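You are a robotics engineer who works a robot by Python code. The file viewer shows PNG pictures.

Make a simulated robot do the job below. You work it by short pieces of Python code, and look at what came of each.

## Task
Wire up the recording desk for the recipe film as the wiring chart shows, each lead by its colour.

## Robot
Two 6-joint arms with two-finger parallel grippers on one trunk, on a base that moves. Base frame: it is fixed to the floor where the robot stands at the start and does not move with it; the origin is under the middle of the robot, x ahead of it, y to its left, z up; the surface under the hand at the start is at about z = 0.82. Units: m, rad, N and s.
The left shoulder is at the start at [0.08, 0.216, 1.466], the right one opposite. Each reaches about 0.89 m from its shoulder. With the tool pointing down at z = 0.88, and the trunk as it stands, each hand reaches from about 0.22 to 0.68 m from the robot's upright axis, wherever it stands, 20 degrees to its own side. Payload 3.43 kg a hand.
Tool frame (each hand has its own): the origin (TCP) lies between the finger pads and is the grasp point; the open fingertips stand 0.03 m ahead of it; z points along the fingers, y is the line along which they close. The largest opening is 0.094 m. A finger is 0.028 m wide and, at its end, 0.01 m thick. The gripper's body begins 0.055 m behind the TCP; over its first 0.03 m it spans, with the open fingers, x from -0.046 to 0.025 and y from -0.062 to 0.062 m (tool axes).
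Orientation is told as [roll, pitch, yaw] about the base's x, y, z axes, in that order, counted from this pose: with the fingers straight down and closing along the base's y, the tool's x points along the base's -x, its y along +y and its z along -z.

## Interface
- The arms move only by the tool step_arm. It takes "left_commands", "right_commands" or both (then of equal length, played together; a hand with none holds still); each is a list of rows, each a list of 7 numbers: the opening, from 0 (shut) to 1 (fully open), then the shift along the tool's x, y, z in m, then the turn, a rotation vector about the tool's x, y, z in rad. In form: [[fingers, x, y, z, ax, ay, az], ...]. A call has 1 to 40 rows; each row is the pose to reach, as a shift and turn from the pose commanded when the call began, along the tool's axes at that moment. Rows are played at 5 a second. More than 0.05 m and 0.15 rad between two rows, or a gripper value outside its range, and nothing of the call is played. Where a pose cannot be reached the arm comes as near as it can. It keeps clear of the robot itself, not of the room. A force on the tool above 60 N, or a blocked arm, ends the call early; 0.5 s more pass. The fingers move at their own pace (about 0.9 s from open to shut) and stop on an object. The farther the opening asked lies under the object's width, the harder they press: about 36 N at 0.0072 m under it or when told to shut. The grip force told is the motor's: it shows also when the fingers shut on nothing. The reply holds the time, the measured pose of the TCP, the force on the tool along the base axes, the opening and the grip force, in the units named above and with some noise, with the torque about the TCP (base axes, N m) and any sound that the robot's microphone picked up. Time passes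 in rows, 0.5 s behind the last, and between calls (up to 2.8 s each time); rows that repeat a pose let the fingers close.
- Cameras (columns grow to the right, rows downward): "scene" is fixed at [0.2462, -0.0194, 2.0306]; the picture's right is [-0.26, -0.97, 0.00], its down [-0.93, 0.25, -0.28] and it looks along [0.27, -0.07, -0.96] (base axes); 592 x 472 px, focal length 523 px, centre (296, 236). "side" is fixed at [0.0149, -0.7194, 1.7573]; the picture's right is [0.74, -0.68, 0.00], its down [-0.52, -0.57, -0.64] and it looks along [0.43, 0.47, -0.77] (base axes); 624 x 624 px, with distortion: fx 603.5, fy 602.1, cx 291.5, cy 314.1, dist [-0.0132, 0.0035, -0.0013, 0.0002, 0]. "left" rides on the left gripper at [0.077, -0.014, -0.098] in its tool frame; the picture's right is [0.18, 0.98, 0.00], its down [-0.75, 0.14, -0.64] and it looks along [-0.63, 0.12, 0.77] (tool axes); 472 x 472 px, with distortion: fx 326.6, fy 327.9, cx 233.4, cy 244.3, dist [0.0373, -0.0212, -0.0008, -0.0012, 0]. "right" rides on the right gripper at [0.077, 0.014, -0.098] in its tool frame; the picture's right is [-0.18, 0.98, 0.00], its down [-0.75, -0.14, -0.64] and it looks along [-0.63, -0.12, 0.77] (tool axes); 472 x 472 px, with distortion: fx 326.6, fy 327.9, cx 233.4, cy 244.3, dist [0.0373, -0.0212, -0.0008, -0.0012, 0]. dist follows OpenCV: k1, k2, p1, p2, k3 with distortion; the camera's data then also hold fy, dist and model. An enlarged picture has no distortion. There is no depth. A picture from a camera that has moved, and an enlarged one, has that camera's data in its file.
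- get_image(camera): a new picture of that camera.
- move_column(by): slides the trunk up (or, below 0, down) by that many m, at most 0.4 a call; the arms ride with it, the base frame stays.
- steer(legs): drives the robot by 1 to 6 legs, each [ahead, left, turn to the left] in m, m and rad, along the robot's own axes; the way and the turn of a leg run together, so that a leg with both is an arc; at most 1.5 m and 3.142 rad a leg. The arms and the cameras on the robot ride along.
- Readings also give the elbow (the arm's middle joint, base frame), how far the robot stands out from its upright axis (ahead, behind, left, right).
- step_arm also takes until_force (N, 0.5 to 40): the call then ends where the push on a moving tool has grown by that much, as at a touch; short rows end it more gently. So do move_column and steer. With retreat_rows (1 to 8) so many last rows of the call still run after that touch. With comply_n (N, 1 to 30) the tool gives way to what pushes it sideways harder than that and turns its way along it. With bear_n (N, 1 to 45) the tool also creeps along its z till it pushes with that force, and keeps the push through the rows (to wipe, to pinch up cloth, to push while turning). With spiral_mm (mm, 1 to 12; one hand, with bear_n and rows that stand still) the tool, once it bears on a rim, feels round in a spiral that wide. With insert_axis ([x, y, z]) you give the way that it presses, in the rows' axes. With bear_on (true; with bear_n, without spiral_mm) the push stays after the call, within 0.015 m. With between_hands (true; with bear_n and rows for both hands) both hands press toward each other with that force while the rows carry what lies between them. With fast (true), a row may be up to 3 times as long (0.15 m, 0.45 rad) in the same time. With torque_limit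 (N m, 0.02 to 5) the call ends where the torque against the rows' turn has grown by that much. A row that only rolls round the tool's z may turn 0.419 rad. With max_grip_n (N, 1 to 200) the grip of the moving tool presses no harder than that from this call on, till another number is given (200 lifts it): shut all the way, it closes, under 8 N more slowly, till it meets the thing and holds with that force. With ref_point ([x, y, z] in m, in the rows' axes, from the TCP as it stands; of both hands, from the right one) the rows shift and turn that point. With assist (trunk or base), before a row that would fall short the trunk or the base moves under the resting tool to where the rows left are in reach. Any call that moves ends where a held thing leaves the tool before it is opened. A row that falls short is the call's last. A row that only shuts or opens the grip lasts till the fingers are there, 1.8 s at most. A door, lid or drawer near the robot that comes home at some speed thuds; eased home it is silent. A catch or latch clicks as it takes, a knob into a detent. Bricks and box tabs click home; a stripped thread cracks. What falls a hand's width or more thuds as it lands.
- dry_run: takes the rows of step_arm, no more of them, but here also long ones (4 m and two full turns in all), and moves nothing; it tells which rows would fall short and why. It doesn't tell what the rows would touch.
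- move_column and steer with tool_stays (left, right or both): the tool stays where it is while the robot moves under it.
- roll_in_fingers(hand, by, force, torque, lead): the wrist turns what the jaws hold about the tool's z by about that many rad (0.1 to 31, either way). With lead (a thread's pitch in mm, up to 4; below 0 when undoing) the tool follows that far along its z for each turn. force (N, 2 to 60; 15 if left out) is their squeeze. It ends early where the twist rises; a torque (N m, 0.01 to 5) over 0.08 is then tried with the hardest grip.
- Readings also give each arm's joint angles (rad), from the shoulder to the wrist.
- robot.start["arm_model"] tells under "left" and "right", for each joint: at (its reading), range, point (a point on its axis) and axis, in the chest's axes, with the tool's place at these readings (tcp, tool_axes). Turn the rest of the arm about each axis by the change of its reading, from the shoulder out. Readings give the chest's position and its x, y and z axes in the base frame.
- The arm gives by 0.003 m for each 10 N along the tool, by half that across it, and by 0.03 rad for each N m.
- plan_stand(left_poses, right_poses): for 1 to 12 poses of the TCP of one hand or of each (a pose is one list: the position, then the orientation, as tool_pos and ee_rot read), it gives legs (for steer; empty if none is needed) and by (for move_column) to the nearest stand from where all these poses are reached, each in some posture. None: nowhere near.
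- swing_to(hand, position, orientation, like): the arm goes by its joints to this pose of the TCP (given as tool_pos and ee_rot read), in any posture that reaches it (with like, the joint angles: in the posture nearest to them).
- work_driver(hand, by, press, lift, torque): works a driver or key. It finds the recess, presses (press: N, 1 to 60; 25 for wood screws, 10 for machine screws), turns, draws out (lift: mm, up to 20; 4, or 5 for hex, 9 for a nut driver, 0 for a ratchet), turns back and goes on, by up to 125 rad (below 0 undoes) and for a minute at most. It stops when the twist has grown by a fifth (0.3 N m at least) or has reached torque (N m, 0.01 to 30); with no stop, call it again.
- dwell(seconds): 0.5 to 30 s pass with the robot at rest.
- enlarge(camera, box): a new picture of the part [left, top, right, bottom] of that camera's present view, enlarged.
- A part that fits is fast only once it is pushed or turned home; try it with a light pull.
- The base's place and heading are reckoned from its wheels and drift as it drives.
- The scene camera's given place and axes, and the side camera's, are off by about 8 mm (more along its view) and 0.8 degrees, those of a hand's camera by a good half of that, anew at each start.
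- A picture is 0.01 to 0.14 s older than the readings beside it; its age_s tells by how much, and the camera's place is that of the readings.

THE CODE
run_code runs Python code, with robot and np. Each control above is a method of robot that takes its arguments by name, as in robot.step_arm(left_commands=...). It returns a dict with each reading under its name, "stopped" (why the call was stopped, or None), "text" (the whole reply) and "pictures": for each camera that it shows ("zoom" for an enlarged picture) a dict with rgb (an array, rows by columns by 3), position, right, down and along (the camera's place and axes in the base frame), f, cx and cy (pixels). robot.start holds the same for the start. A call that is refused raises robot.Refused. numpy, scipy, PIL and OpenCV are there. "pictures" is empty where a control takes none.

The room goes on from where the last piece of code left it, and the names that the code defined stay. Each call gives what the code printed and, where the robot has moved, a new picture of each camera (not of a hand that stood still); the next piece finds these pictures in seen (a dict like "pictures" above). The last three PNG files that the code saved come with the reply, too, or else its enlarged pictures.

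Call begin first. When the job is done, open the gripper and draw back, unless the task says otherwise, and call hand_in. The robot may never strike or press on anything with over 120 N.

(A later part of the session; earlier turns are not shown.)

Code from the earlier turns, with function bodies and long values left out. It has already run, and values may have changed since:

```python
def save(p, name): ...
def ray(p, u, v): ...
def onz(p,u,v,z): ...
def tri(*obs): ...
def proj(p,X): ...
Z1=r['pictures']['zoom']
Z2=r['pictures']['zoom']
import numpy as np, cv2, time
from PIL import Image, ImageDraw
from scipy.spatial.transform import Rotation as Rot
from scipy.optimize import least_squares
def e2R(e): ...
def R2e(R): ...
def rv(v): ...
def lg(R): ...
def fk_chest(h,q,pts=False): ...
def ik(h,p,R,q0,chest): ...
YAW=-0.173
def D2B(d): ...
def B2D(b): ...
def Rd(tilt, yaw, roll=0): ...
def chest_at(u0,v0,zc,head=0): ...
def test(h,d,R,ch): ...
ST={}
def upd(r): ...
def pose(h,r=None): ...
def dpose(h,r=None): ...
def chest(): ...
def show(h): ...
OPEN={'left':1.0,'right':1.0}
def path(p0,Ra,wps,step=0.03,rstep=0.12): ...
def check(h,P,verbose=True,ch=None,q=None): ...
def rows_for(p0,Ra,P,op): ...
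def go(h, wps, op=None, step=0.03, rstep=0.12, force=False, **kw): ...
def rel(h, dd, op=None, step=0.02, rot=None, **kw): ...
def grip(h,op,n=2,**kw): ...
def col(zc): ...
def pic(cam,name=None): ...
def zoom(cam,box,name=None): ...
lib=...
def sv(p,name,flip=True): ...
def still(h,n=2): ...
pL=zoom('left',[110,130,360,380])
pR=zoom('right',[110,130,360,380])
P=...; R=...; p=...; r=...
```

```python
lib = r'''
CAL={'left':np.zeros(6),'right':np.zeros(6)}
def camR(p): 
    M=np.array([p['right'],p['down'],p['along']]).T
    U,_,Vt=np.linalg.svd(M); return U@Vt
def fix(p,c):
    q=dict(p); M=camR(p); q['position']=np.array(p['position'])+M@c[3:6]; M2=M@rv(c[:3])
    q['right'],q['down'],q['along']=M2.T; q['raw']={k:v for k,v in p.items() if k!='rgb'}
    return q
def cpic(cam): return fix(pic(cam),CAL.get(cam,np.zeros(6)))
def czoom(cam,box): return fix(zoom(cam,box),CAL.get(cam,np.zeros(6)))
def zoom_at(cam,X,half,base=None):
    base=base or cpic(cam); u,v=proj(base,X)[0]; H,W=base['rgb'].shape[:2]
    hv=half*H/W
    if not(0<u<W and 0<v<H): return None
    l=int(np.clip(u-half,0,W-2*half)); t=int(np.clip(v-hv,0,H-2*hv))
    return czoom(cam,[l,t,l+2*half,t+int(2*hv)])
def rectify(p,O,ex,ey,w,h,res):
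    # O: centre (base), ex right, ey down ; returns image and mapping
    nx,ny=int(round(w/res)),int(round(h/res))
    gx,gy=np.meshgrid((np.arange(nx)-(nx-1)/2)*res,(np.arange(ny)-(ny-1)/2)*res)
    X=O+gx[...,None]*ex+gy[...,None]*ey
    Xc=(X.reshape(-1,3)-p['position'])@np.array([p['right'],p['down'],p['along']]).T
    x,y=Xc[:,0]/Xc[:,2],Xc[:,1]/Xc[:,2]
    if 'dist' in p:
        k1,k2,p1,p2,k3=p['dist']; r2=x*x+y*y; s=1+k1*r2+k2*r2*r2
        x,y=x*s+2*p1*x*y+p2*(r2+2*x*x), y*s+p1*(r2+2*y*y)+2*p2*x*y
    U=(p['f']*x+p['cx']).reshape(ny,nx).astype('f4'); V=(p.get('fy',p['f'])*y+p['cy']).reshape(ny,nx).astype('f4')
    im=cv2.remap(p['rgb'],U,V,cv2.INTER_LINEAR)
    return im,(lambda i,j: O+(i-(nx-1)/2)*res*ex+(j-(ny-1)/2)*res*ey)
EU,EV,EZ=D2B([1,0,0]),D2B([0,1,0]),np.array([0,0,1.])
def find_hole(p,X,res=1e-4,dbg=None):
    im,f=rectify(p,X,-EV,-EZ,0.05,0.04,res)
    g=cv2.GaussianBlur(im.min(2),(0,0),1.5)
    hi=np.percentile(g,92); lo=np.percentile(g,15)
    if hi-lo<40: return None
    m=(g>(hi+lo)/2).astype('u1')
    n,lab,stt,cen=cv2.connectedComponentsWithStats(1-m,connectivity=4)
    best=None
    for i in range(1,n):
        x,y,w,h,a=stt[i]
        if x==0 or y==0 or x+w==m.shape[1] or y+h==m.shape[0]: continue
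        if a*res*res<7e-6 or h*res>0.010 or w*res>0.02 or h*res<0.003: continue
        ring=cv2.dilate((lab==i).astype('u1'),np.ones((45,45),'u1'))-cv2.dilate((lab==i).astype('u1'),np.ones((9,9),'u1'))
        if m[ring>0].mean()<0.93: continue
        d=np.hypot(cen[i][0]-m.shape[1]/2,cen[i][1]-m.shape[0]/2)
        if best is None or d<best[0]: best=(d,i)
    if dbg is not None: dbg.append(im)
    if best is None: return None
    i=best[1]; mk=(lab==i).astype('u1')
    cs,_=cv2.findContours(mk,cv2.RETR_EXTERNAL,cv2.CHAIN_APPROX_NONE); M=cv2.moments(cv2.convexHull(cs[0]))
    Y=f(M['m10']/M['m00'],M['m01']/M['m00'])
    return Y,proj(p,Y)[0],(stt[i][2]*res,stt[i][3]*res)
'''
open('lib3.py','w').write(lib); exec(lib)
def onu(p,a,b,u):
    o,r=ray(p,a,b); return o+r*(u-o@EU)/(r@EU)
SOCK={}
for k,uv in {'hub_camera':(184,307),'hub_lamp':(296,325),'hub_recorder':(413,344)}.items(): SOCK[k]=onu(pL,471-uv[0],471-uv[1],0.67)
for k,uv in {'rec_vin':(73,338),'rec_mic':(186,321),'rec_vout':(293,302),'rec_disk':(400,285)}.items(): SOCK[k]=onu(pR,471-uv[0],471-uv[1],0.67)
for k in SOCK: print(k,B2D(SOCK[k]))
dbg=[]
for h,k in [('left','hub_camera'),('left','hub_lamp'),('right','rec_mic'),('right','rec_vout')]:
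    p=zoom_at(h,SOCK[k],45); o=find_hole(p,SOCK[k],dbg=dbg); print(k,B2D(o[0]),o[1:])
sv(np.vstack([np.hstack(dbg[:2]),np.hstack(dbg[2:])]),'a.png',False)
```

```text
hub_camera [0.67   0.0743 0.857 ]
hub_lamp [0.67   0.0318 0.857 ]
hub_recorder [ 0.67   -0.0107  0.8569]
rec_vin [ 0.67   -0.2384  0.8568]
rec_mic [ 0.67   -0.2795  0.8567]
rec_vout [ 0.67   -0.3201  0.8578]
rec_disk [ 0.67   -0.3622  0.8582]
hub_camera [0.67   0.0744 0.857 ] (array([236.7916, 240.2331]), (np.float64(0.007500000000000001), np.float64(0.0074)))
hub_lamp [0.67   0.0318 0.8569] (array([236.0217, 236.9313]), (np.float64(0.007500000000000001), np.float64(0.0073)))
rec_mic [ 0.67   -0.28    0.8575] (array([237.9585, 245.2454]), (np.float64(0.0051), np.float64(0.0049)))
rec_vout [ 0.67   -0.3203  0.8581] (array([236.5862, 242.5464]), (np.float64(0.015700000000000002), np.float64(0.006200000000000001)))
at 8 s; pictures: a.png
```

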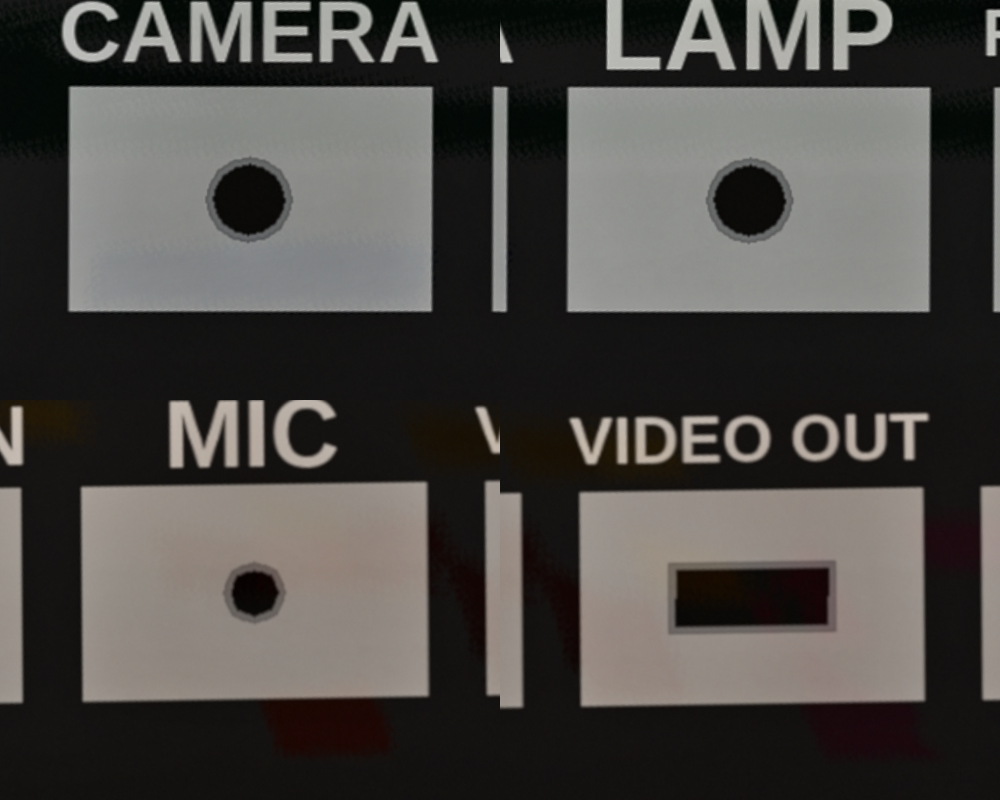

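```python
OBS={'left':[],'right':[]}
def observe(h,names):
    base=pic(h); n=0
    for k in names:
        u,v=proj(base,SOCK[k])[0]
        if not(45<u<427 and 45<v<330): continue
        p=zoom(h,[u-45,v-45,u+45,v+45]); o=find_hole(p,SOCK[k])
        if o is None or np.linalg.norm(o[0]-SOCK[k])>0.012: continue
        OBS[h].append((k,{a:b for a,b in p.items() if a!='rgb'},o[1],len(POS[h]))); n+=1
    POS[h].append((pose(h),ST[h+'_joint angles'])); return n
POS={'left':[],'right':[]}
SOCK['hub_monitor']=D2B([0.67,-0.053,0.857]);SOCK['lamp_power']=D2B([0.67,0.163,0.857]);SOCK['rec_power']=D2B([0.67,-0.197,0.857])
NL=['hub_camera','hub_lamp','hub_recorder','hub_monitor','lamp_power']; NR=['rec_power','rec_vin','rec_mic','rec_vout','rec_disk']
cal=[(0.58,0,0.91,30,0,0),(0.59,0,0.895,42,0,0),(0.57,0,0.93,15,0,0),(0.58,-0.04,0.91,30,28,0),(0.58,0.04,0.91,30,-28,0),(0.58,0,0.915,30,0,22),(0.58,0,0.915,30,0,-22),(0.52,0,0.93,35,0,0),(0.55,0.03,0.97,12,-15,10),(0.60,-0.02,0.90,28,10,-8),(0.60,0.02,0.89,30,0,0)]
for h,v0,N in [('left',0.04,NL),('right',-0.28,NR)]:
    for u,dv,z,t,y,ro in cal:
        try: go(h,[([u,v0+dv,z],Rd(t,y,ro))])
        except RuntimeError as e: print('skip'); continue
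        upd(robot.dwell(seconds=0.7)); print(h,(u,dv,z,t,y,ro),observe(h,N))
```

```text
left (0.58, 0, 0.91, 30, 0, 0) 3
left (0.59, 0, 0.895, 42, 0, 0) 3
left (0.57, 0, 0.93, 15, 0, 0) 3
left (0.58, -0.04, 0.91, 30, 28, 0) 4
left (0.58, 0.04, 0.91, 30, -28, 0) 4
left (0.58, 0, 0.915, 30, 0, 22) 3
left (0.58, 0, 0.915, 30, 0, -22) 4
left (0.52, 0, 0.93, 35, 0, 0) 3
left (0.55, 0.03, 0.97, 12, -15, 10) 4
left (0.6, -0.02, 0.9, 28, 10, -8) 3
left (0.6, 0.02, 0.89, 30, 0, 0) 2
right (0.58, 0, 0.91, 30, 0, 0) 3
right (0.59, 0, 0.895, 42, 0, 0) 3
right (0.57, 0, 0.93, 15, 0, 0) 4
right (0.58, -0.04, 0.91, 30, 28, 0) 4
right (0.58, 0.04, 0.91, 30, -28, 0) 4
right (0.58, 0, 0.915, 30, 0, 22) 3
right (0.58, 0, 0.915, 30, 0, -22) 3
right (0.52, 0, 0.93, 35, 0, 0) 4
right (0.55, 0.03, 0.97, 12, -15, 10) 5
right (0.6, -0.02, 0.9, 28, 10, -8) 2
right (0.6, 0.02, 0.89, 30, 0, 0) 3
at 52 s; pictures: scene, right, left, side, 206_zoom.png, 207_zoom.png, 208_zoom.png
```

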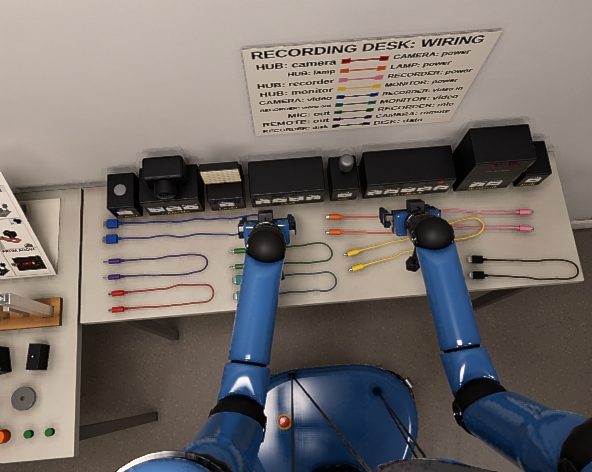

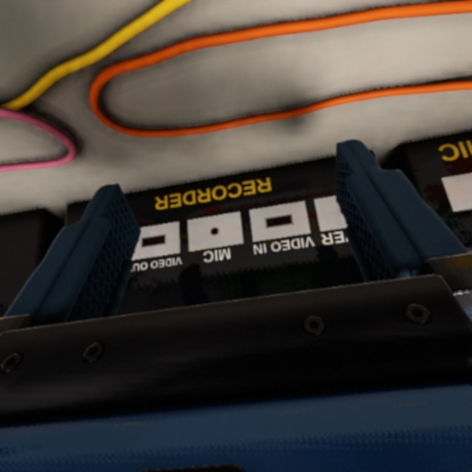

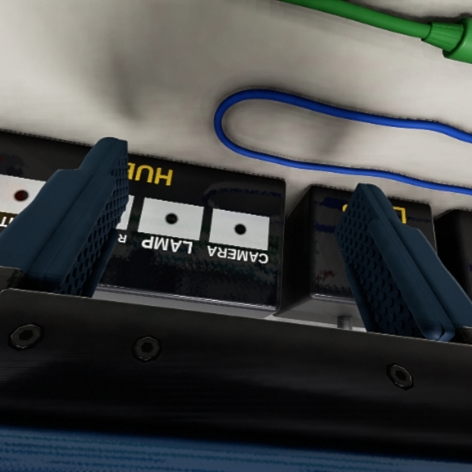

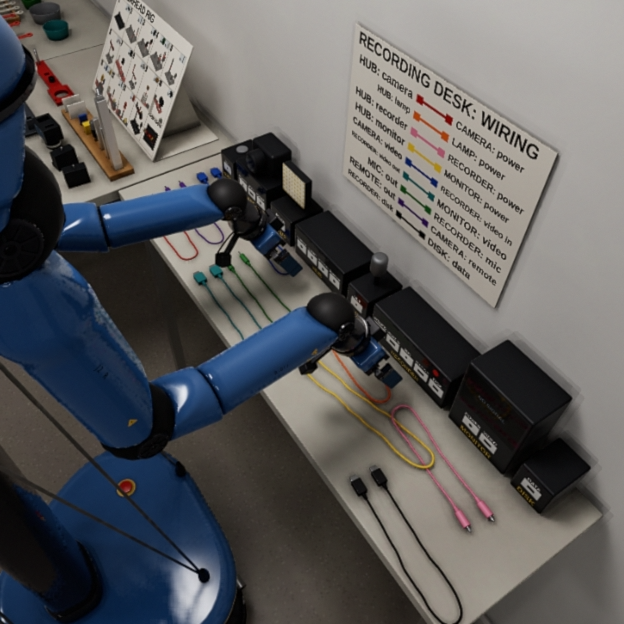

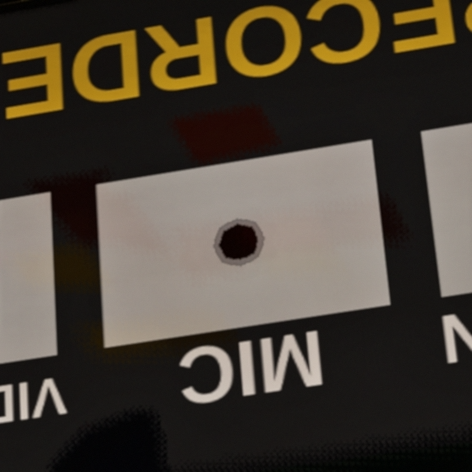

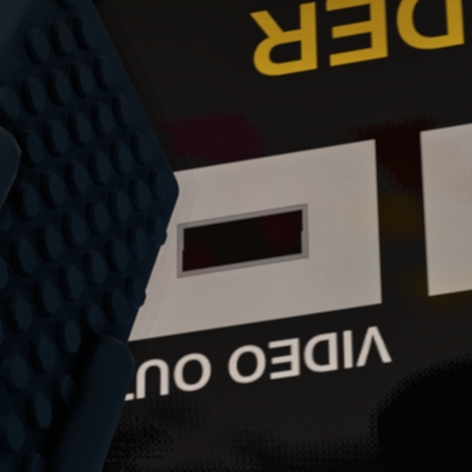

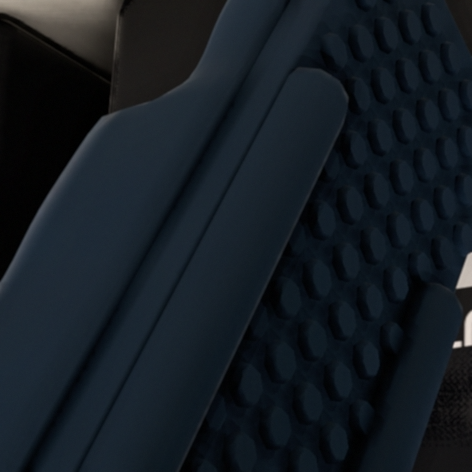

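```python
def bundle(h):
    names=sorted({o[0] for o in OBS[h]})
    def res(x):
        out=[]
        for k,p,uv,i in OBS[h]:
            X=x[6+3*names.index(k):9+3*names.index(k)]; q=fix(p,x[:6])
            out.append((proj(q,X)[0]-uv)/p['f']*np.linalg.norm(X-q['position'])*1000)
        return np.r_[np.concatenate(out),x[:3]/0.01*0.1,x[3:6]/0.005*0.1]
    x0=np.r_[np.zeros(6),np.concatenate([SOCK[k] for k in names])]
    s=least_squares(res,x0,x_scale=1e-3,loss='soft_l1',f_scale=0.3)
    r=s.fun[:-6].reshape(-1,2); print(h,'rot deg',np.degrees(s.x[:3]),'t',s.x[3:6],'rms mm',r.std(0),'max',np.abs(r).max(), 'sd',np.sqrt(np.diag(np.linalg.inv(s.jac.T@s.jac)))[:6]*r.std())
    for j,k in enumerate(names): print('  ',k,B2D(s.x[6+3*j:9+3*j]))
    for i in range(len(POS[h])): print(i,r[[o[3]==i for o in OBS[h]]].mean(0).round(2),end='; ')
    print()
    return s.x[:6],{k:s.x[6+3*j:9+3*j] for j,k in enumerate(names)}
for h in ['left','right']:
    c,s=bundle(h); CAL[h]=c; SOCK.update(s)
p=zoom_at('right',SOCK['rec_vin'],20); im,_=rectify(p,SOCK['rec_vin'],-EV,-EZ,0.024,0.012,4e-5); sv(np.clip(im*1.8,0,255).astype('u1'),'a.png',False)
```

```text
code10:12: RuntimeWarning: invalid value encountered in sqrt
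  r=s.fun[:-6].reshape(-1,2); print(h,'rot deg',np.degrees(s.x[:3]),'t',s.x[3:6],'rms mm',r.std(0),'max',np.abs(r).max(), 'sd',np.sqrt(np.diag(np.linalg.inv(s.jac.T@s.jac)))[:6]*r.std())
left rot deg [ 0.2188  0.1391 -0.8735] t [-0.0058  0.0029  0.0081] rms mm [0.5345 0.5053] max 1.2940992400450375 sd [0.0054 0.0057 0.0094 0.0018 0.0027 0.005 ]
   hub_camera [0.6639 0.0656 0.8627]
   hub_lamp [0.6638 0.026  0.8633]
   hub_monitor [0.4432 0.0706 0.9783]
   hub_recorder [ 0.6635 -0.0133  0.8641]
   lamp_power [0.6624 0.1497 0.8621]
0 [-0.24  0.56]; 1 [0.23 0.85]; 2 [-0.02 -0.73]; 3 [-0.48 -0.15]; 4 [-0.78 -0.21]; 5 [ 0.32 -0.26]; 6 [0.4  0.31]; 7 [-0.23 -0.18]; 8 [0.37 0.38]; 9 [ 1.08 -0.72]; 10 [-0.41  0.72]; 
right rot deg [0.7932 0.0974 0.7257] t [ 0.0007  0.0067 -0.0051] rms mm [0.3465 0.5134] max 1.4645214725675224 sd [0.0043 0.0037 0.0074 0.0013 0.0016 0.0023]
   rec_disk [ 0.6687 -0.3594  0.8614]
   rec_mic [ 0.6681 -0.2783  0.8618]
   rec_power [ 0.6658 -0.197   0.8622]
   rec_vin [ 0.6675 -0.2376  0.8621]
   rec_vout [ 0.6686 -0.319   0.8616]
0 [0.59 0.13]; 1 [0.31 0.3 ]; 2 [-0.38 -0.85]; 3 [-0.42  0.66]; 4 [-0.15  0.25]; 5 [-0.27  0.49]; 6 [ 0.06 -0.12]; 7 [ 0.14 -0.23]; 8 [ 0.1 -0.2]; 9 [ 0.56 -0.36]; 10 [-0.04 -0.35];
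at 52 s; pictures: a.png
```

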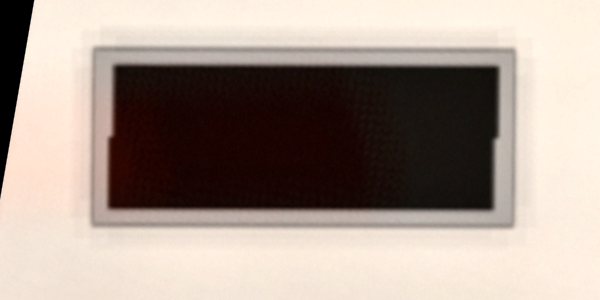

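```python
for h in ['left','right']:
    for i,((P,R),q) in enumerate(POS[h]):
        p=[o[1] for o in OBS[h] if o[3]==i][0]
        M=R.T@camR(p)
        if i==0: M0=M
        a,b=fk_chest(h,q); cp,cR=chest()
        print(h,i,R.T@(p['position']-P),np.degrees(lg(M@M0.T)).round(2),'fk diff',(R.T@(cp+cR@a-P)),np.degrees(lg(R.T@cR@b)).round(2))
sv(np.zeros((8,8,3),'u1'),'a.png')
```

```text
left 0 [ 0.0783 -0.0159 -0.099 ] [0. 0. 0.] fk diff [ 0.0013 -0.0006  0.0006] [-0.06  0.05 -0.05]
left 1 [ 0.0781 -0.014  -0.0987] [ 0.04 -0.06  0.22] fk diff [0.0008 0.0012 0.0006] [-0.04 -0.02 -0.01]
left 2 [ 0.0781 -0.0157 -0.101 ] [ 0.08 -0.09  0.23] fk diff [ 0.0003 -0.0008 -0.0004] [ 0.09 -0.12  0.02]
left 3 [ 0.0773 -0.0139 -0.0998] [ 0.06 -0.01  0.09] fk diff [-0.0013 -0.0008  0.0005] [ 0.05 -0.01  0.04]
left 4 [ 0.0781 -0.0161 -0.1008] [-0.01 -0.17 -0.03] fk diff [ 0.0004 -0.0007 -0.0004] [-0.   -0.1   0.03]
left 5 [ 0.0783 -0.0141 -0.1014] [-0.14 -0.04  0.08] fk diff [ 0.0016  0.0004 -0.0006] [-0.21  0.05  0.03]
left 6 [ 0.0775 -0.0178 -0.0981] [-0.07  0.16  0.04] fk diff [-0.0009 -0.0009  0.0017] [-0.11  0.06  0.06]
left 7 [ 0.0783 -0.0148 -0.0998] [-0.04 -0.04  0.11] fk diff [0.001  0.0005 0.0008] [-0.    0.02  0.  ]
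left 8 [ 0.0772 -0.0153 -0.0993] [-0.01  0.01  0.04] fk diff [-0.0014  0.0007  0.0002] [-0.1  -0.13 -0.14]
left 9 [ 0.077  -0.0156 -0.0996] [ 0.05 -0.09  0.2 ] fk diff [-0.0001  0.0002  0.0002] [ 0.03 -0.12  0.07]
left 10 [ 0.0788 -0.0158 -0.0989] [-0.11 -0.07  0.03] fk diff [ 0.0002 -0.0005  0.0005] [-0.06 -0.06 -0.1 ]
right 0 [ 0.0766  0.0139 -0.0999] [0. 0. 0.] fk diff [-0.0014 -0.0001  0.0003] [-0.04 -0.08 -0.07]
right 1 [ 0.0757  0.0136 -0.0993] [-0.08  0.07 -0.02] fk diff [-0.0009 -0.0004  0.0004] [-0.1   0.07 -0.08]
right 2 [ 0.0751  0.0137 -0.0995] [-0.04  0.   -0.05] fk diff [-0.0004 -0.0004  0.0002] [-0.1   0.11  0.03]
right 3 [ 0.0773  0.016  -0.0985] [ 0.01  0.04 -0.03] fk diff [-0.0003  0.0005  0.0011] [0.03 0.01 0.  ]
right 4 [ 0.0776  0.0151 -0.1008] [ 0.12  0.13 -0.03] fk diff [ 0.0006  0.0005 -0.0004] [ 0.06 -0.01 -0.04]
right 5 [ 0.0776  0.016  -0.0979] [ 0.03 -0.09  0.04] fk diff [0.0006 0.     0.0003] [-0.03 -0.04 -0.08]
right 6 [ 0.0773  0.0137 -0.0991] [ 0.11 -0.04  0.03] fk diff [ 0.0012 -0.      0.001 ] [0.1  0.05 0.03]
right 7 [ 0.0759  0.0133 -0.1006] [ 0.1  -0.    0.07] fk diff [-0.0004 -0.0008  0.0002] [ 0.1  -0.    0.03]
right 8 [ 0.0754  0.0158 -0.1002] [ 0.09 -0.03  0.  ] fk diff [-0.0006  0.0012 -0.0003] [ 0.09  0.01 -0.07]
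right 9 [ 0.0762  0.0137 -0.0991] [ 0.07 -0.01  0.04] fk diff [-0.0002  0.     -0.    ] [ 0.02  0.06 -0.03]
right 10 [ 0.0749  0.0159 -0.0986] [-0.03  0.01  0.03] fk diff [-0.0012  0.0011  0.    ] [-0.09  0.07 -0.05]
at 52 s; pictures: a.png
```

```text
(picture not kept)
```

```python
def mean_pose(L):
    return np.mean([a for a,b in L],0), Rot.from_matrix(np.array([b for a,b in L])).mean().as_matrix()
HE0={}
for h in ['left','right']:
    L=[]
    for i,((P,R),q) in enumerate(POS[h]):
        p=[o[1] for o in OBS[h] if o[3]==i][0]; L.append((R.T@(p['position']-P),R.T@camR(p)))
    HE0[h]=mean_pose(L)
def tool_from(h,src,P,R,q,p,ch):
    L=[]
    if 't' in src: L.append((P,R))
    if 'f' in src:
        a,b=fk_chest(h,q); L.append((ch[0]+ch[1]@a,ch[1]@b))
    if 'c' in src:
        Rc=camR(p)@HE0[h][1].T; L.append((p['position']-Rc@HE0[h][0],Rc))
    return mean_pose(L)
def withpose(p,T,h,c):
    q=dict(p); M=T[1]@HE0[h][1]; q['position']=T[0]+T[1]@(HE0[h][0]+c[3:6]); q['right'],q['down'],q['along']=(M@rv(c[:3])).T; return q
def bundle2(h,src,verbose=False):
    O=[o for o in OBS[h] if o[0]!='hub_monitor']
    names=sorted({o[0] for o in O})
    T=[tool_from(h,src,*POS[h][i][0],POS[h][i][1],p,chest()) for k,p,uv,i in O]
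    def res(x):
        out=[]
        for (k,p,uv,i),t in zip(O,T):
            X=x[6+3*names.index(k):9+3*names.index(k)]; q=withpose(p,t,h,x[:6])
            out.append((proj(q,X)[0]-uv)/p['f']*np.linalg.norm(X-q['position'])*1000)
        return np.r_[np.concatenate(out),x[:3]/0.007*0.3,x[3:6]/0.004*0.3]
    x0=np.r_[np.zeros(6),np.concatenate([SOCK[k] for k in names])]
    s=least_squares(res,x0,x_scale=1e-3)
    r=s.fun[:-6].reshape(-1,2); print(h,src,'rot deg',np.degrees(s.x[:3]).round(2),'cam in tool',HE0[h][0]+s.x[3:6],'rms mm',r.std(0).round(2),[B2D(s.x[6+3*j:9+3*j]) for j in (0,1)])
    return s.x[:6],{k:s.x[6+3*j:9+3*j] for j,k in enumerate(names)}
for h in ['left','right']:
    for src in ['t','f','c','tf','tc','tfc']: bundle2(h,src)
sv(np.zeros((8,8,3),'u1'),'a.png')
```

```text
left t rot deg [-0.09 -0.11 -0.31] cam in tool [ 0.0746 -0.0164 -0.0925] rms mm [0.65 0.52] [array([0.6645, 0.069 , 0.8575]), array([0.6646, 0.0288, 0.8576])]
left f rot deg [ 0.37 -0.13 -0.82] cam in tool [ 0.0717 -0.0161 -0.0952] rms mm [0.3  0.54] [array([0.6655, 0.0688, 0.8589]), array([0.6658, 0.0285, 0.8593])]
left c rot deg [ 0.23  0.09 -0.88] cam in tool [ 0.0708 -0.0192 -0.096 ] rms mm [0.52 0.52] [array([0.664 , 0.0661, 0.8618]), array([0.664 , 0.0263, 0.8624])]
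left tf rot deg [ 0.15 -0.12 -0.57] cam in tool [ 0.0731 -0.0162 -0.0939] rms mm [0.31 0.29] [array([0.665 , 0.0689, 0.8583]), array([0.6652, 0.0287, 0.8584])]
left tc rot deg [ 0.07 -0.01 -0.59] cam in tool [ 0.0727 -0.0178 -0.0943] rms mm [0.48 0.3 ] [array([0.6643, 0.0675, 0.8597]), array([0.6643, 0.0275, 0.86  ])]
left tfc rot deg [ 0.17 -0.05 -0.67] cam in tool [ 0.0724 -0.0173 -0.0946] rms mm [0.29 0.19] [array([0.6647, 0.068 , 0.8594]), array([0.6648, 0.0279, 0.8598])]
right t rot deg [ 0.01 -0.08 -0.14] cam in tool [ 0.0699  0.0168 -0.0977] rms mm [0.53 0.63] [array([ 0.6678, -0.354 ,  0.8643]), array([ 0.6677, -0.2772,  0.863 ])]
right f rot deg [0.09 0.08 0.98] cam in tool [ 0.0725  0.0149 -0.1012] rms mm [0.16 0.38] [array([ 0.668 , -0.3568,  0.8623]), array([ 0.6682, -0.2783,  0.8627])]
right c rot deg [0.63 0.03 0.38] cam in tool [ 0.0756  0.0149 -0.1072] rms mm [0.37 0.48] [array([ 0.6688, -0.3603,  0.8612]), array([ 0.6679, -0.279 ,  0.8611])]
right tf rot deg [0.05 0.   0.42] cam in tool [ 0.0712  0.0159 -0.0994] rms mm [0.32 0.42] [array([ 0.6679, -0.3554,  0.8633]), array([ 0.668 , -0.2777,  0.8629])]
right tc rot deg [ 0.33 -0.03  0.12] cam in tool [ 0.0727  0.0159 -0.1024] rms mm [0.32 0.24] [array([ 0.6683, -0.3571,  0.8627]), array([ 0.6678, -0.2781,  0.8621])]
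right tfc rot deg [0.25 0.01 0.41] cam in tool [ 0.0727  0.0156 -0.102 ] rms mm [0.24 0.2 ] [array([ 0.6682, -0.357 ,  0.8626]), array([ 0.668 , -0.2781,  0.8623])]
at 52 s; pictures: a.png
```

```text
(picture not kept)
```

```python
for h in ['left','right']:
    c,s=bundle2(h,'tfc'); CAL[h]=c; SOCK.update(s)
lib = r'''
def mean_pose(L):
    return np.mean([a for a,b in L],0), Rot.from_matrix(np.array([b for a,b in L])).mean().as_matrix()
TF={}
def fused(h,p):
    P,R=pose(h); L=[(P,R)]
    a,b=fk_chest(h,ST[h+'_joint angles']); cp,cR=chest(); L.append((cp+cR@a,cR@b))
    Rc=camR(p)@HE0[h][1].T; L.append((p['position']-Rc@HE0[h][0],Rc))
    return mean_pose(L)
def withpose(p,T,h,c):
    q=dict(p); M=T[1]@HE0[h][1]; q['position']=T[0]+T[1]@(HE0[h][0]+c[3:6]); q['right'],q['down'],q['along']=(M@rv(c[:3])).T; q['T']=T; return q
def settle(t=0.5): return upd(robot.dwell(seconds=t))
def cpic(cam):
    p=pic(cam)
    if cam in HE0: TF[cam]=fused(cam,p); return withpose(p,TF[cam],cam,CAL[cam])
    return fix(p,CAL.get(cam,np.zeros(6)))
def czoom(cam,box):
    p=zoom(cam,box)
    if cam in HE0: TF[cam]=fused(cam,p); return withpose(p,TF[cam],cam,CAL[cam])
    return fix(p,CAL.get(cam,np.zeros(6)))
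def nopic(): sv(np.zeros((8,8,3),'u1'),'a.png')
def tile(L,name,nx=2,flip=True):
    A=[(p['rgb'] if isinstance(p,dict) else p) for p in L]
    if flip: A=[a[::-1,::-1] for a in A]
    H=max(a.shape[0] for a in A); W=max(a.shape[1] for a in A)
    A=[np.pad(a,((0,H-a.shape[0]),(0,W-a.shape[1]),(0,0))) for a in A]
    while len(A)%nx: A.append(A[0]*0)
    sv(np.vstack([np.hstack(A[i:i+nx]) for i in range(0,len(A),nx)]),name,False)
def mark(p,pts,colr=(255,0,255),gain=1):
    im=np.ascontiguousarray(np.clip(p['rgb'].astype(float)*gain,0,255).astype('u1')) if gain!=1 else p['rgb'].copy()
    for u,v in proj(p,np.array(pts)):
        if abs(u)<1e4 and abs(v)<1e4: cv2.drawMarker(im,(int(round(u)),int(round(v))),colr,cv2.MARKER_CROSS,9,1)
    q=dict(p); q['rgb']=im; return q
'''
open('lib4.py','w').write(lib); exec(lib)
go('left',[([0.53,0.04,0.93],Rd(30,0))])
go('right',[([0.53,-0.2,0.95],Rd(30,45)),([0.54,-0.07,0.93],Rd(40,90))])
settle()
FP={}
for op in [1.0,0.5,0.13]:
    grip('left',op); settle(); p=czoom('left',[80,90,400,410]); FP[('left',op)]=(p,ST['left_width']); print(ST['left_width'])
def tool_pts(T,L): return [T[0]+T[1]@np.array(a) for a in L]
L=[]
for op in [1.0,0.5,0.13]:
    p,w=FP[('left',op)]; L.append(mark(p,tool_pts(p['T'],[(x,y*w/2,z) for x in(-.014,.014) for y in(-1,1) for z in (0.03,0)]),gain=1.6))
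pr=zoom_at('right',pose('left')[0],90); w=ST['left_width']
L.append(mark(pr,tool_pts(TF['left'],[(x,-w/2,z) for x in(-.014,.014) for z in (0.03,0)]),gain=1.6))
tile(L,'a.png')
```

```text
left tfc rot deg [ 0.17 -0.05 -0.67] cam in tool [ 0.0724 -0.0173 -0.0946] rms mm [0.29 0.19] [array([0.6647, 0.068 , 0.8594]), array([0.6648, 0.0279, 0.8598])]
right tfc rot deg [0.25 0.01 0.41] cam in tool [ 0.0727  0.0156 -0.102 ] rms mm [0.24 0.2 ] [array([ 0.6682, -0.357 ,  0.8626]), array([ 0.668 , -0.2781,  0.8623])]
0.0942
0.0469
0.0119
at 62 s; pictures: scene, right, left, side, a.png
```

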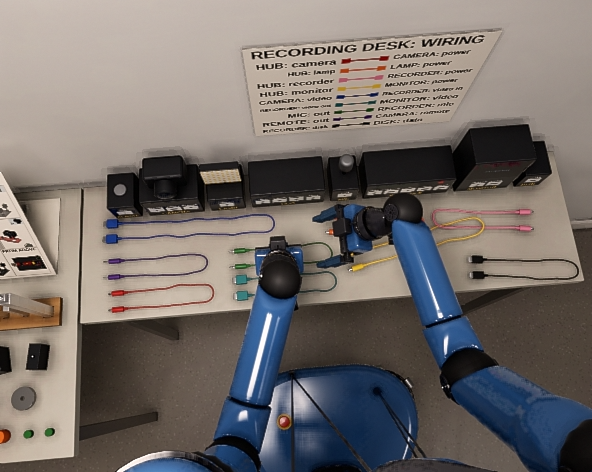

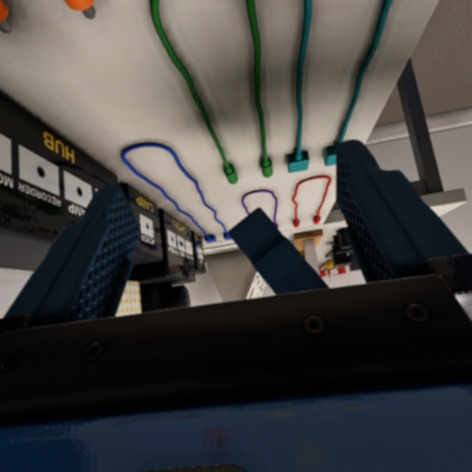

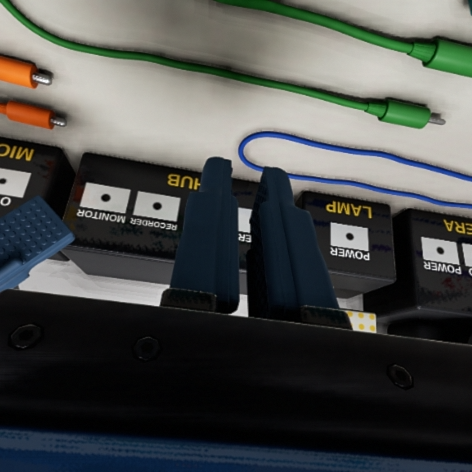

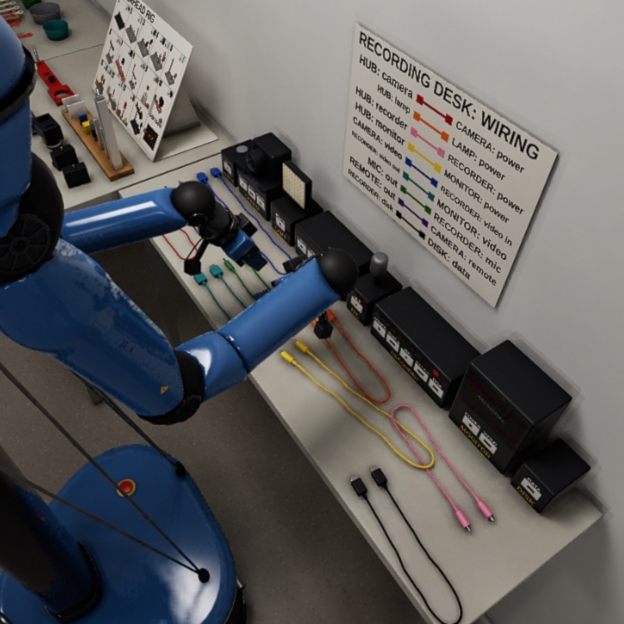

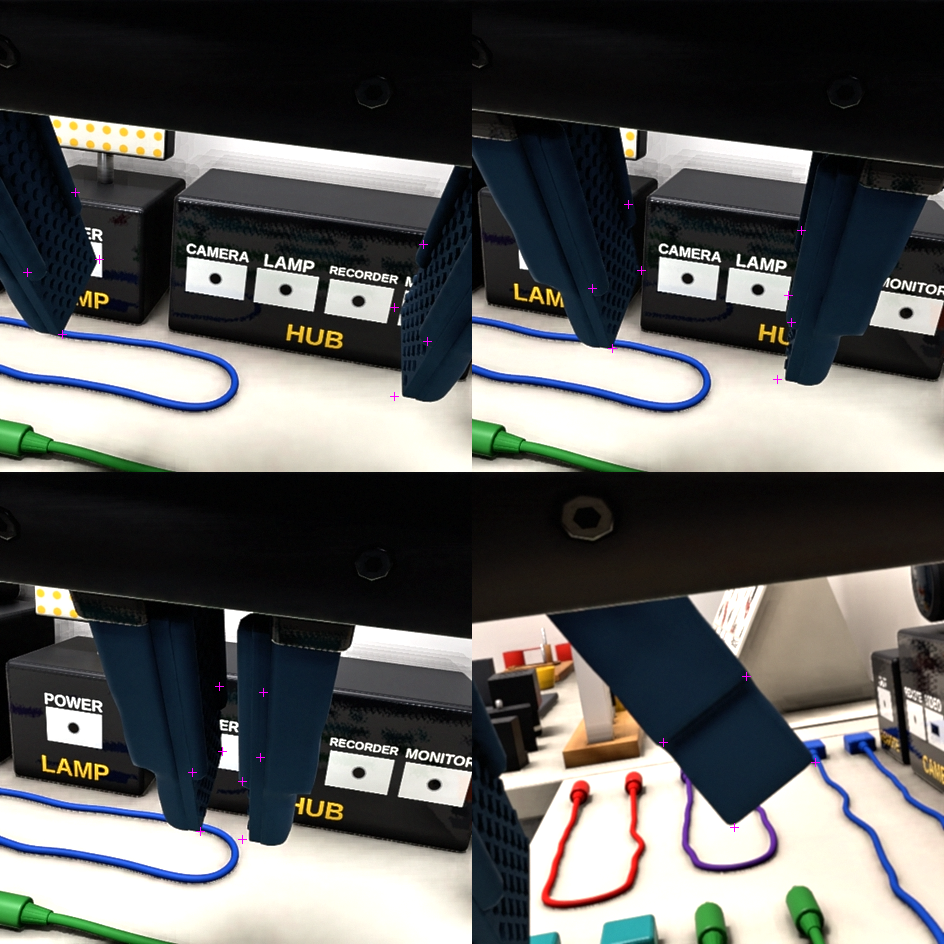

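```python
V={}
go('right',[([0.54,-0.17,0.94],Rd(20,90))])
go('left',[([0.55,0.15,0.92],Rd(15,0))],op=1.0)
settle()
G1=D2B([0.557,0.125,0.828]); 
V['L1']=cpic('left'); V['R1']=cpic('right')
go('left',[([0.57,0.13,0.89],Rd(5,0))]); settle(); V['L2']=cpic('left')
go('right',[([0.59,-0.11,0.89],Rd(15,90))]); settle(); V['R2']=cpic('right')
V['L2z']=zoom_at('left',D2B([0.54,0.128,0.828]),70); V['R2z']=zoom_at('right',D2B([0.6,-0.105,0.828]),70)
tile([V['L2z'],V['R2z']],'a.png')
show('left');show('right')
```

```text
left uvz [0.5703 0.1299 0.8907] tilt,yaw,roll [ 5.  -0.1  0.2] F(desk) [ 0.9  0.7 -0.3] w 0.0936 g 0.1 q [-0.02  0.18  0.    1.44 -0.   -1.54  0.02] zc 1.4655 stop None
right uvz [ 0.5887 -0.111   0.8889] tilt,yaw,roll [14.7 90.1  0.1] F(desk) [ 0.4  0.3 -0.2] w 0.094 g 0.0 q [-0.27  0.35  0.    1.18  0.25 -1.47 -1.31] zc 1.4655 stop None
at 68 s; pictures: scene, right, left, side, a.png
```

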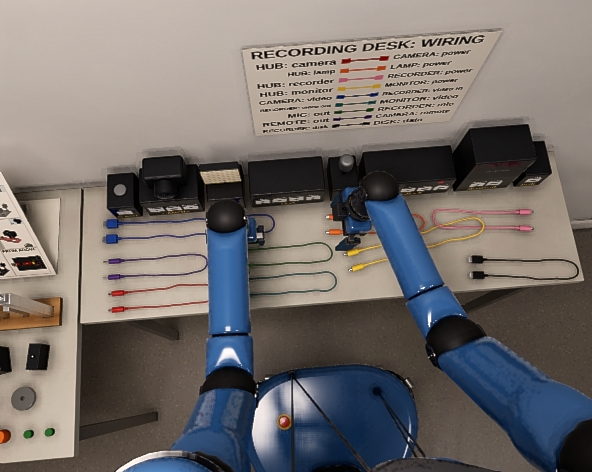

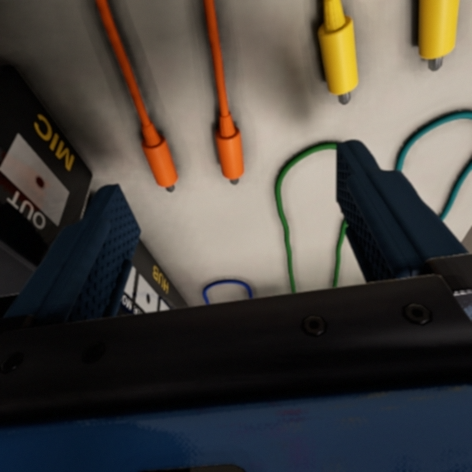

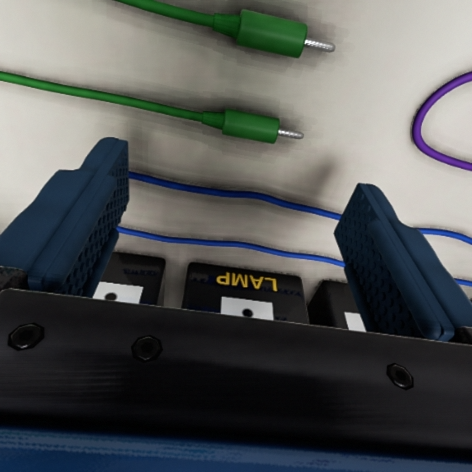

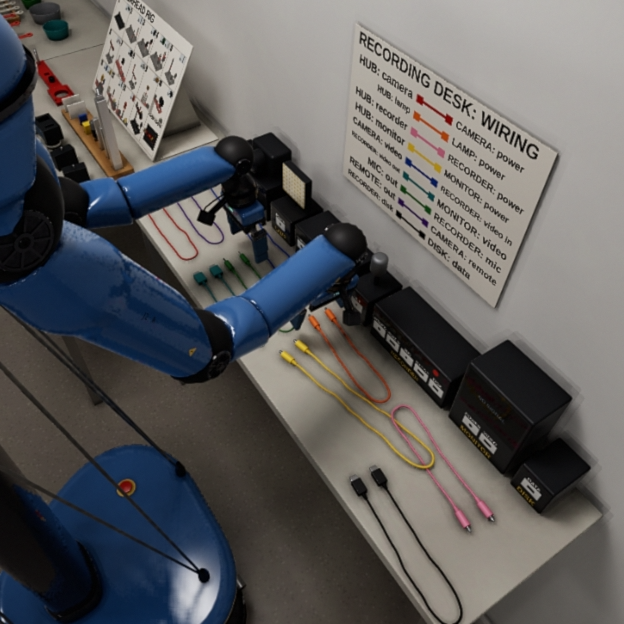

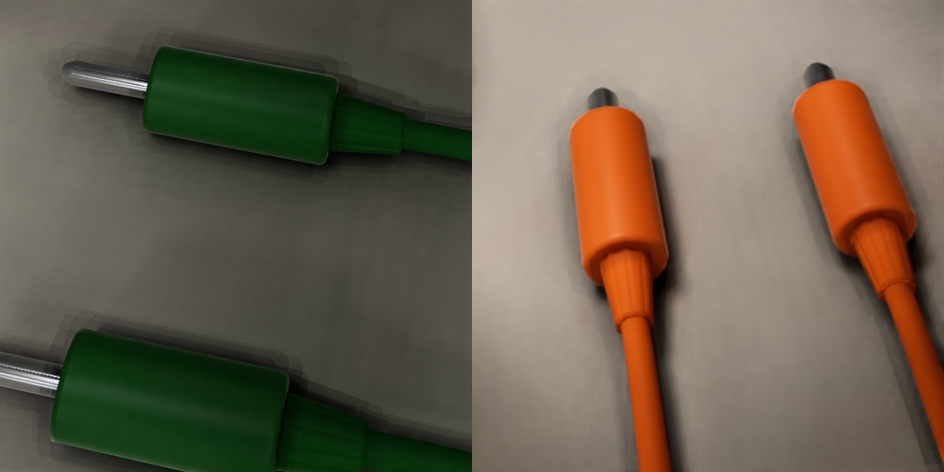

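```python
lib = r'''
def top(p,uc,vc,z,w,h,res,grid=0.01,gain=1):
    # top view: up = +u, left = +v
    im,f=rectify(p,D2B([uc,vc,z]),-EV,-EU,w,h,res)
    im=np.ascontiguousarray(np.clip(im*float(gain),0,255).astype('u1')); ny,nx=im.shape[:2]
    if grid:
        for v in np.arange(np.ceil((vc-w/2)/grid),np.floor((vc+w/2)/grid)+1)*grid:
            i=int(round((vc-v)/res+(nx-1)/2)); cv2.line(im,(i,0),(i,6),(255,255,0),1); cv2.putText(im,'%d'%round(v*1000),(i-12,18),0,0.33,(255,255,0),1)
            for u in np.arange(np.ceil((uc-h/2)/grid),np.floor((uc+h/2)/grid)+1)*grid:
                j=int(round((uc-u)/res+(ny-1)/2)); cv2.drawMarker(im,(i,j),(255,255,0),cv2.MARKER_CROSS,3,1)
        for u in np.arange(np.ceil((uc-h/2)/grid),np.floor((uc+h/2)/grid)+1)*grid:
            j=int(round((uc-u)/res+(ny-1)/2)); cv2.putText(im,'%d'%round(u*1000),(1,j+4),0,0.33,(255,255,0),1)
    return im
'''
open('lib5.py','w').write(lib); exec(lib)
tile([top(V['L1'],0.53,0.13,0.83,0.08,0.08,1.7e-4),top(V['L2'],0.53,0.13,0.83,0.08,0.08,1.7e-4),top(V['R1'],0.60,-0.11,0.83,0.08,0.08,1.7e-4),top(V['R2z'],0.60,-0.11,0.83,0.08,0.08,1.7e-4)],'a.png',flip=False)
```

```text
at 68 s; pictures: a.png
```

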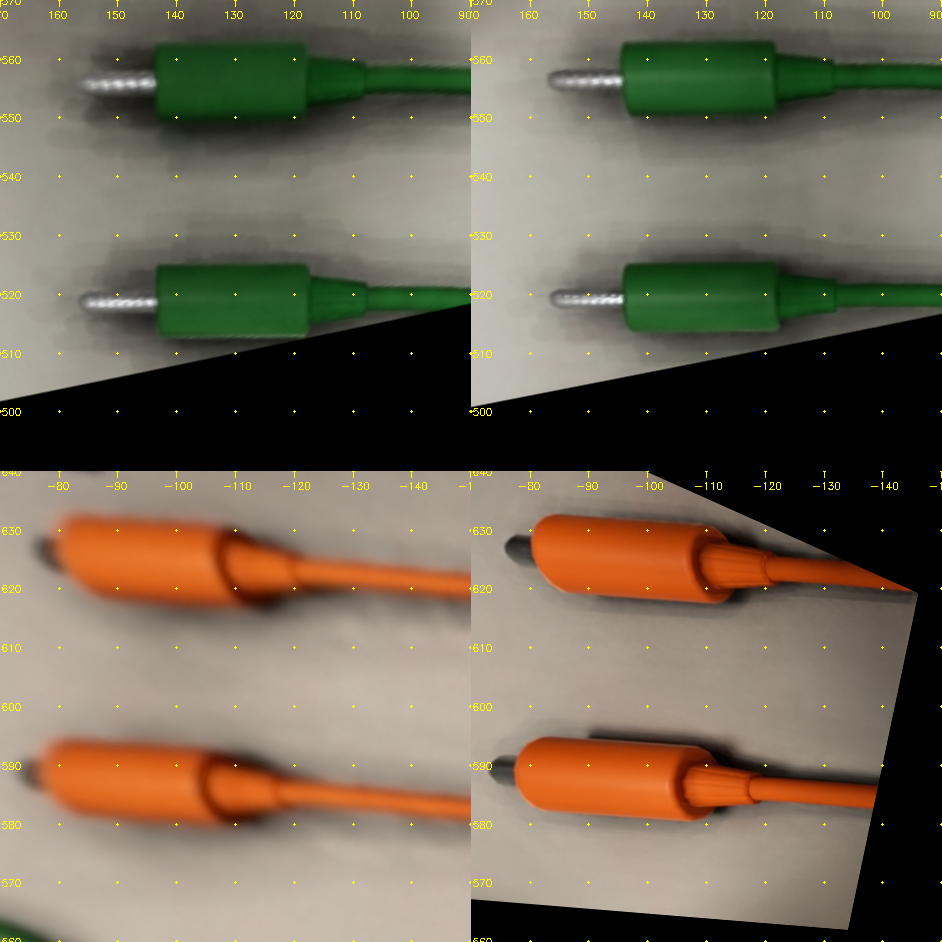

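```python
x,e=tri((Z1,472,128),(Z2,476,370)); print('mon top',B2D(x),e)
x,e=tri((Z1,299,167),(Z2,277,266)); print('rec top',B2D(x),e)
go('right',[([0.56,-0.15,0.94],Rd(20,80)),([0.55,-0.3,0.94],Rd(25,20)),([0.55,-0.5,0.93],Rd(30,0))])
go('left',[([0.55,0.15,0.93],Rd(20,0)),([0.55,0.33,0.93],Rd(30,0))])
settle()
V['L3']=cpic('left'); V['R3']=cpic('right')
def front(p,vc,zc,u,w,h,res,grid=0.02,gain=1):
    im,f=rectify(p,D2B([u,vc,zc]),-EV,-EZ,w,h,res)
    im=np.ascontiguousarray(np.clip(im*float(gain),0,255).astype('u1')); ny,nx=im.shape[:2]
    for v in np.arange(np.ceil((vc-w/2)/grid),np.floor((vc+w/2)/grid)+1)*grid:
        i=int(round((vc-v)/res+(nx-1)/2)); cv2.line(im,(i,0),(i,6),(255,255,0),1); cv2.putText(im,'%d'%round(v*1000),(i-12,18),0,0.33,(255,255,0),1)
    for z in np.arange(np.ceil((zc-h/2)/grid),np.floor((zc+h/2)/grid)+1)*grid:
        j=int(round((zc-z)/res+(ny-1)/2)); cv2.putText(im,'%d'%round(z*1000),(1,j+4),0,0.33,(255,255,0),1)
    return im
tile([front(V['L3'],0.31,0.87,0.662,0.3,0.12,4e-4),front(V['R3'],-0.51,0.87,0.670,0.3,0.12,4e-4)],'a.png',1,False)
```

```text
mon top [ 0.6679 -0.5333  0.9884] [0.0023, 0.0023]
rec top [ 0.6708 -0.3809  0.9058] [0.004, 0.004]
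at 76 s; pictures: scene, right, left, side, a.png
```

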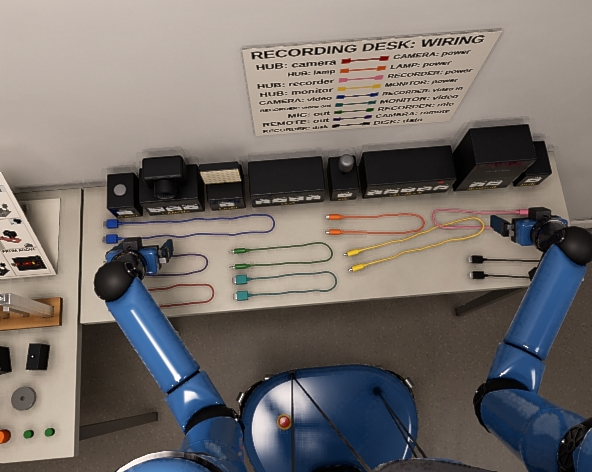

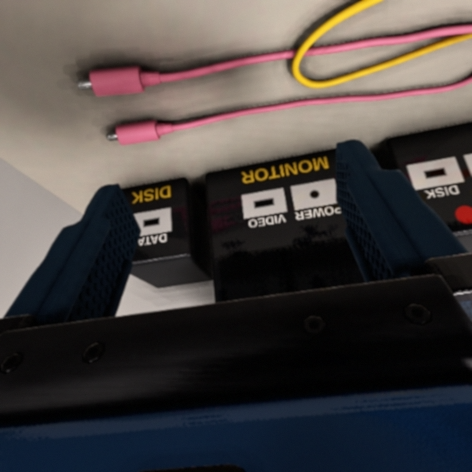

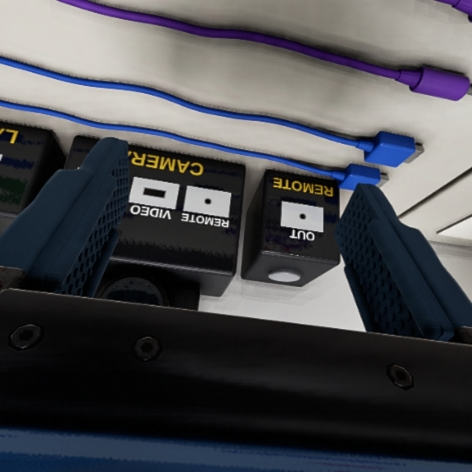

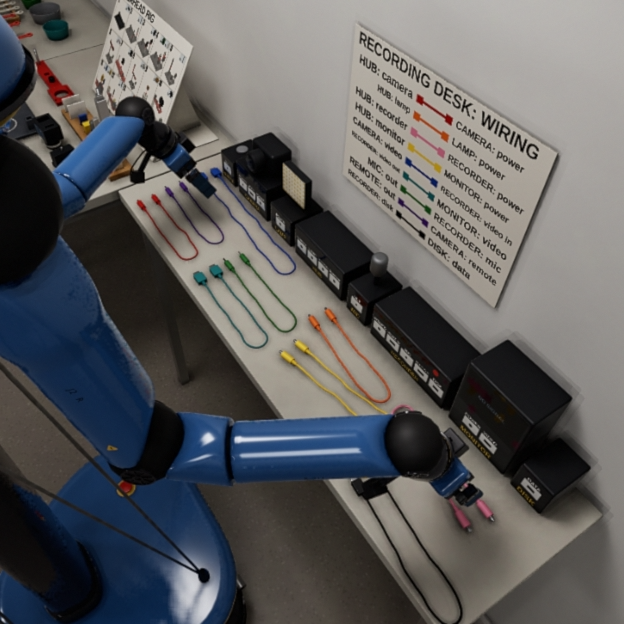

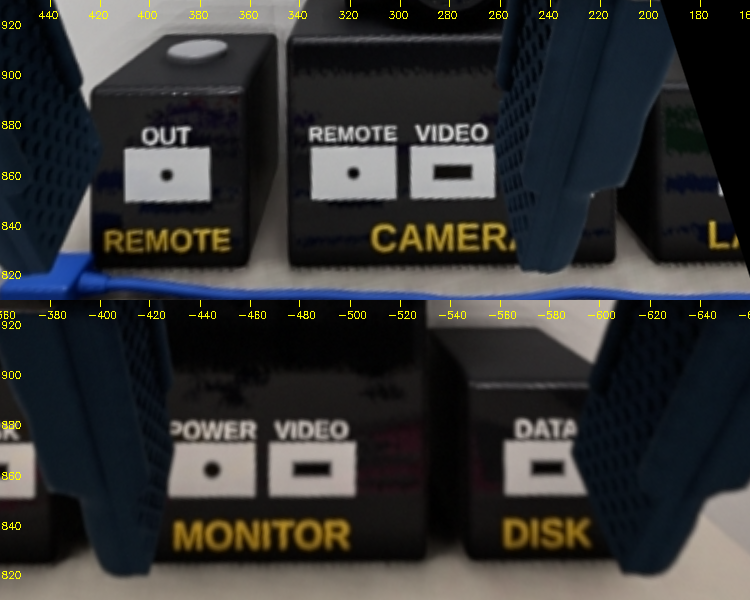

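```python
SOCK['remote_out']=D2B([0.660,0.393,0.86]);SOCK['cam_remote']=D2B([0.661,0.318,0.86]);SOCK['cam_video']=D2B([0.6615,0.279,0.86]);SOCK['cam_power']=D2B([0.662,0.239,0.86])
SOCK['mon_power']=D2B([0.669,-0.445,0.862]);SOCK['mon_video']=D2B([0.6695,-0.485,0.862]);SOCK['disk_data']=D2B([0.671,-0.579,0.862]);SOCK['mic_out']=D2B([0.666,-0.122,0.862]);SOCK['hub_monitor']=D2B([0.6655,-0.052,0.86])
go('left',[([0.55,0.13,0.93],Rd(20,0))],op=0.13)
go('right',[([0.54,-0.3,0.96],Rd(25,20)),([0.54,-0.17,0.99],Rd(40,70)),([0.54,-0.12,1.0],Rd(60,90))])
settle(); cpic('left'); T=TF['left']
p=zoom_at('right',T[0]+T[1]@[0,0,-0.07],130)
im,f=rectify(p,T[0]+T[1]@[0,0,-0.08],-T[1][:,0],T[1][:,2],0.26,0.26,4e-4)
im=np.ascontiguousarray(np.clip(im*1.8,0,255).astype('u1'))
for x in np.arange(-0.12,0.121,0.02):
    for z in np.arange(-0.2,0.041,0.02): cv2.drawMarker(im,(int(round(-x/4e-4+324.5)),int(round((z+0.08)/4e-4+324.5))),(255,255,0) if abs(x)>1e-6 and abs(z)>1e-6 else (255,0,0),cv2.MARKER_CROSS,4,1)
sv(im,'a.png',False)
```

```text
at 83 s; pictures: scene, right, left, side, a.png
```

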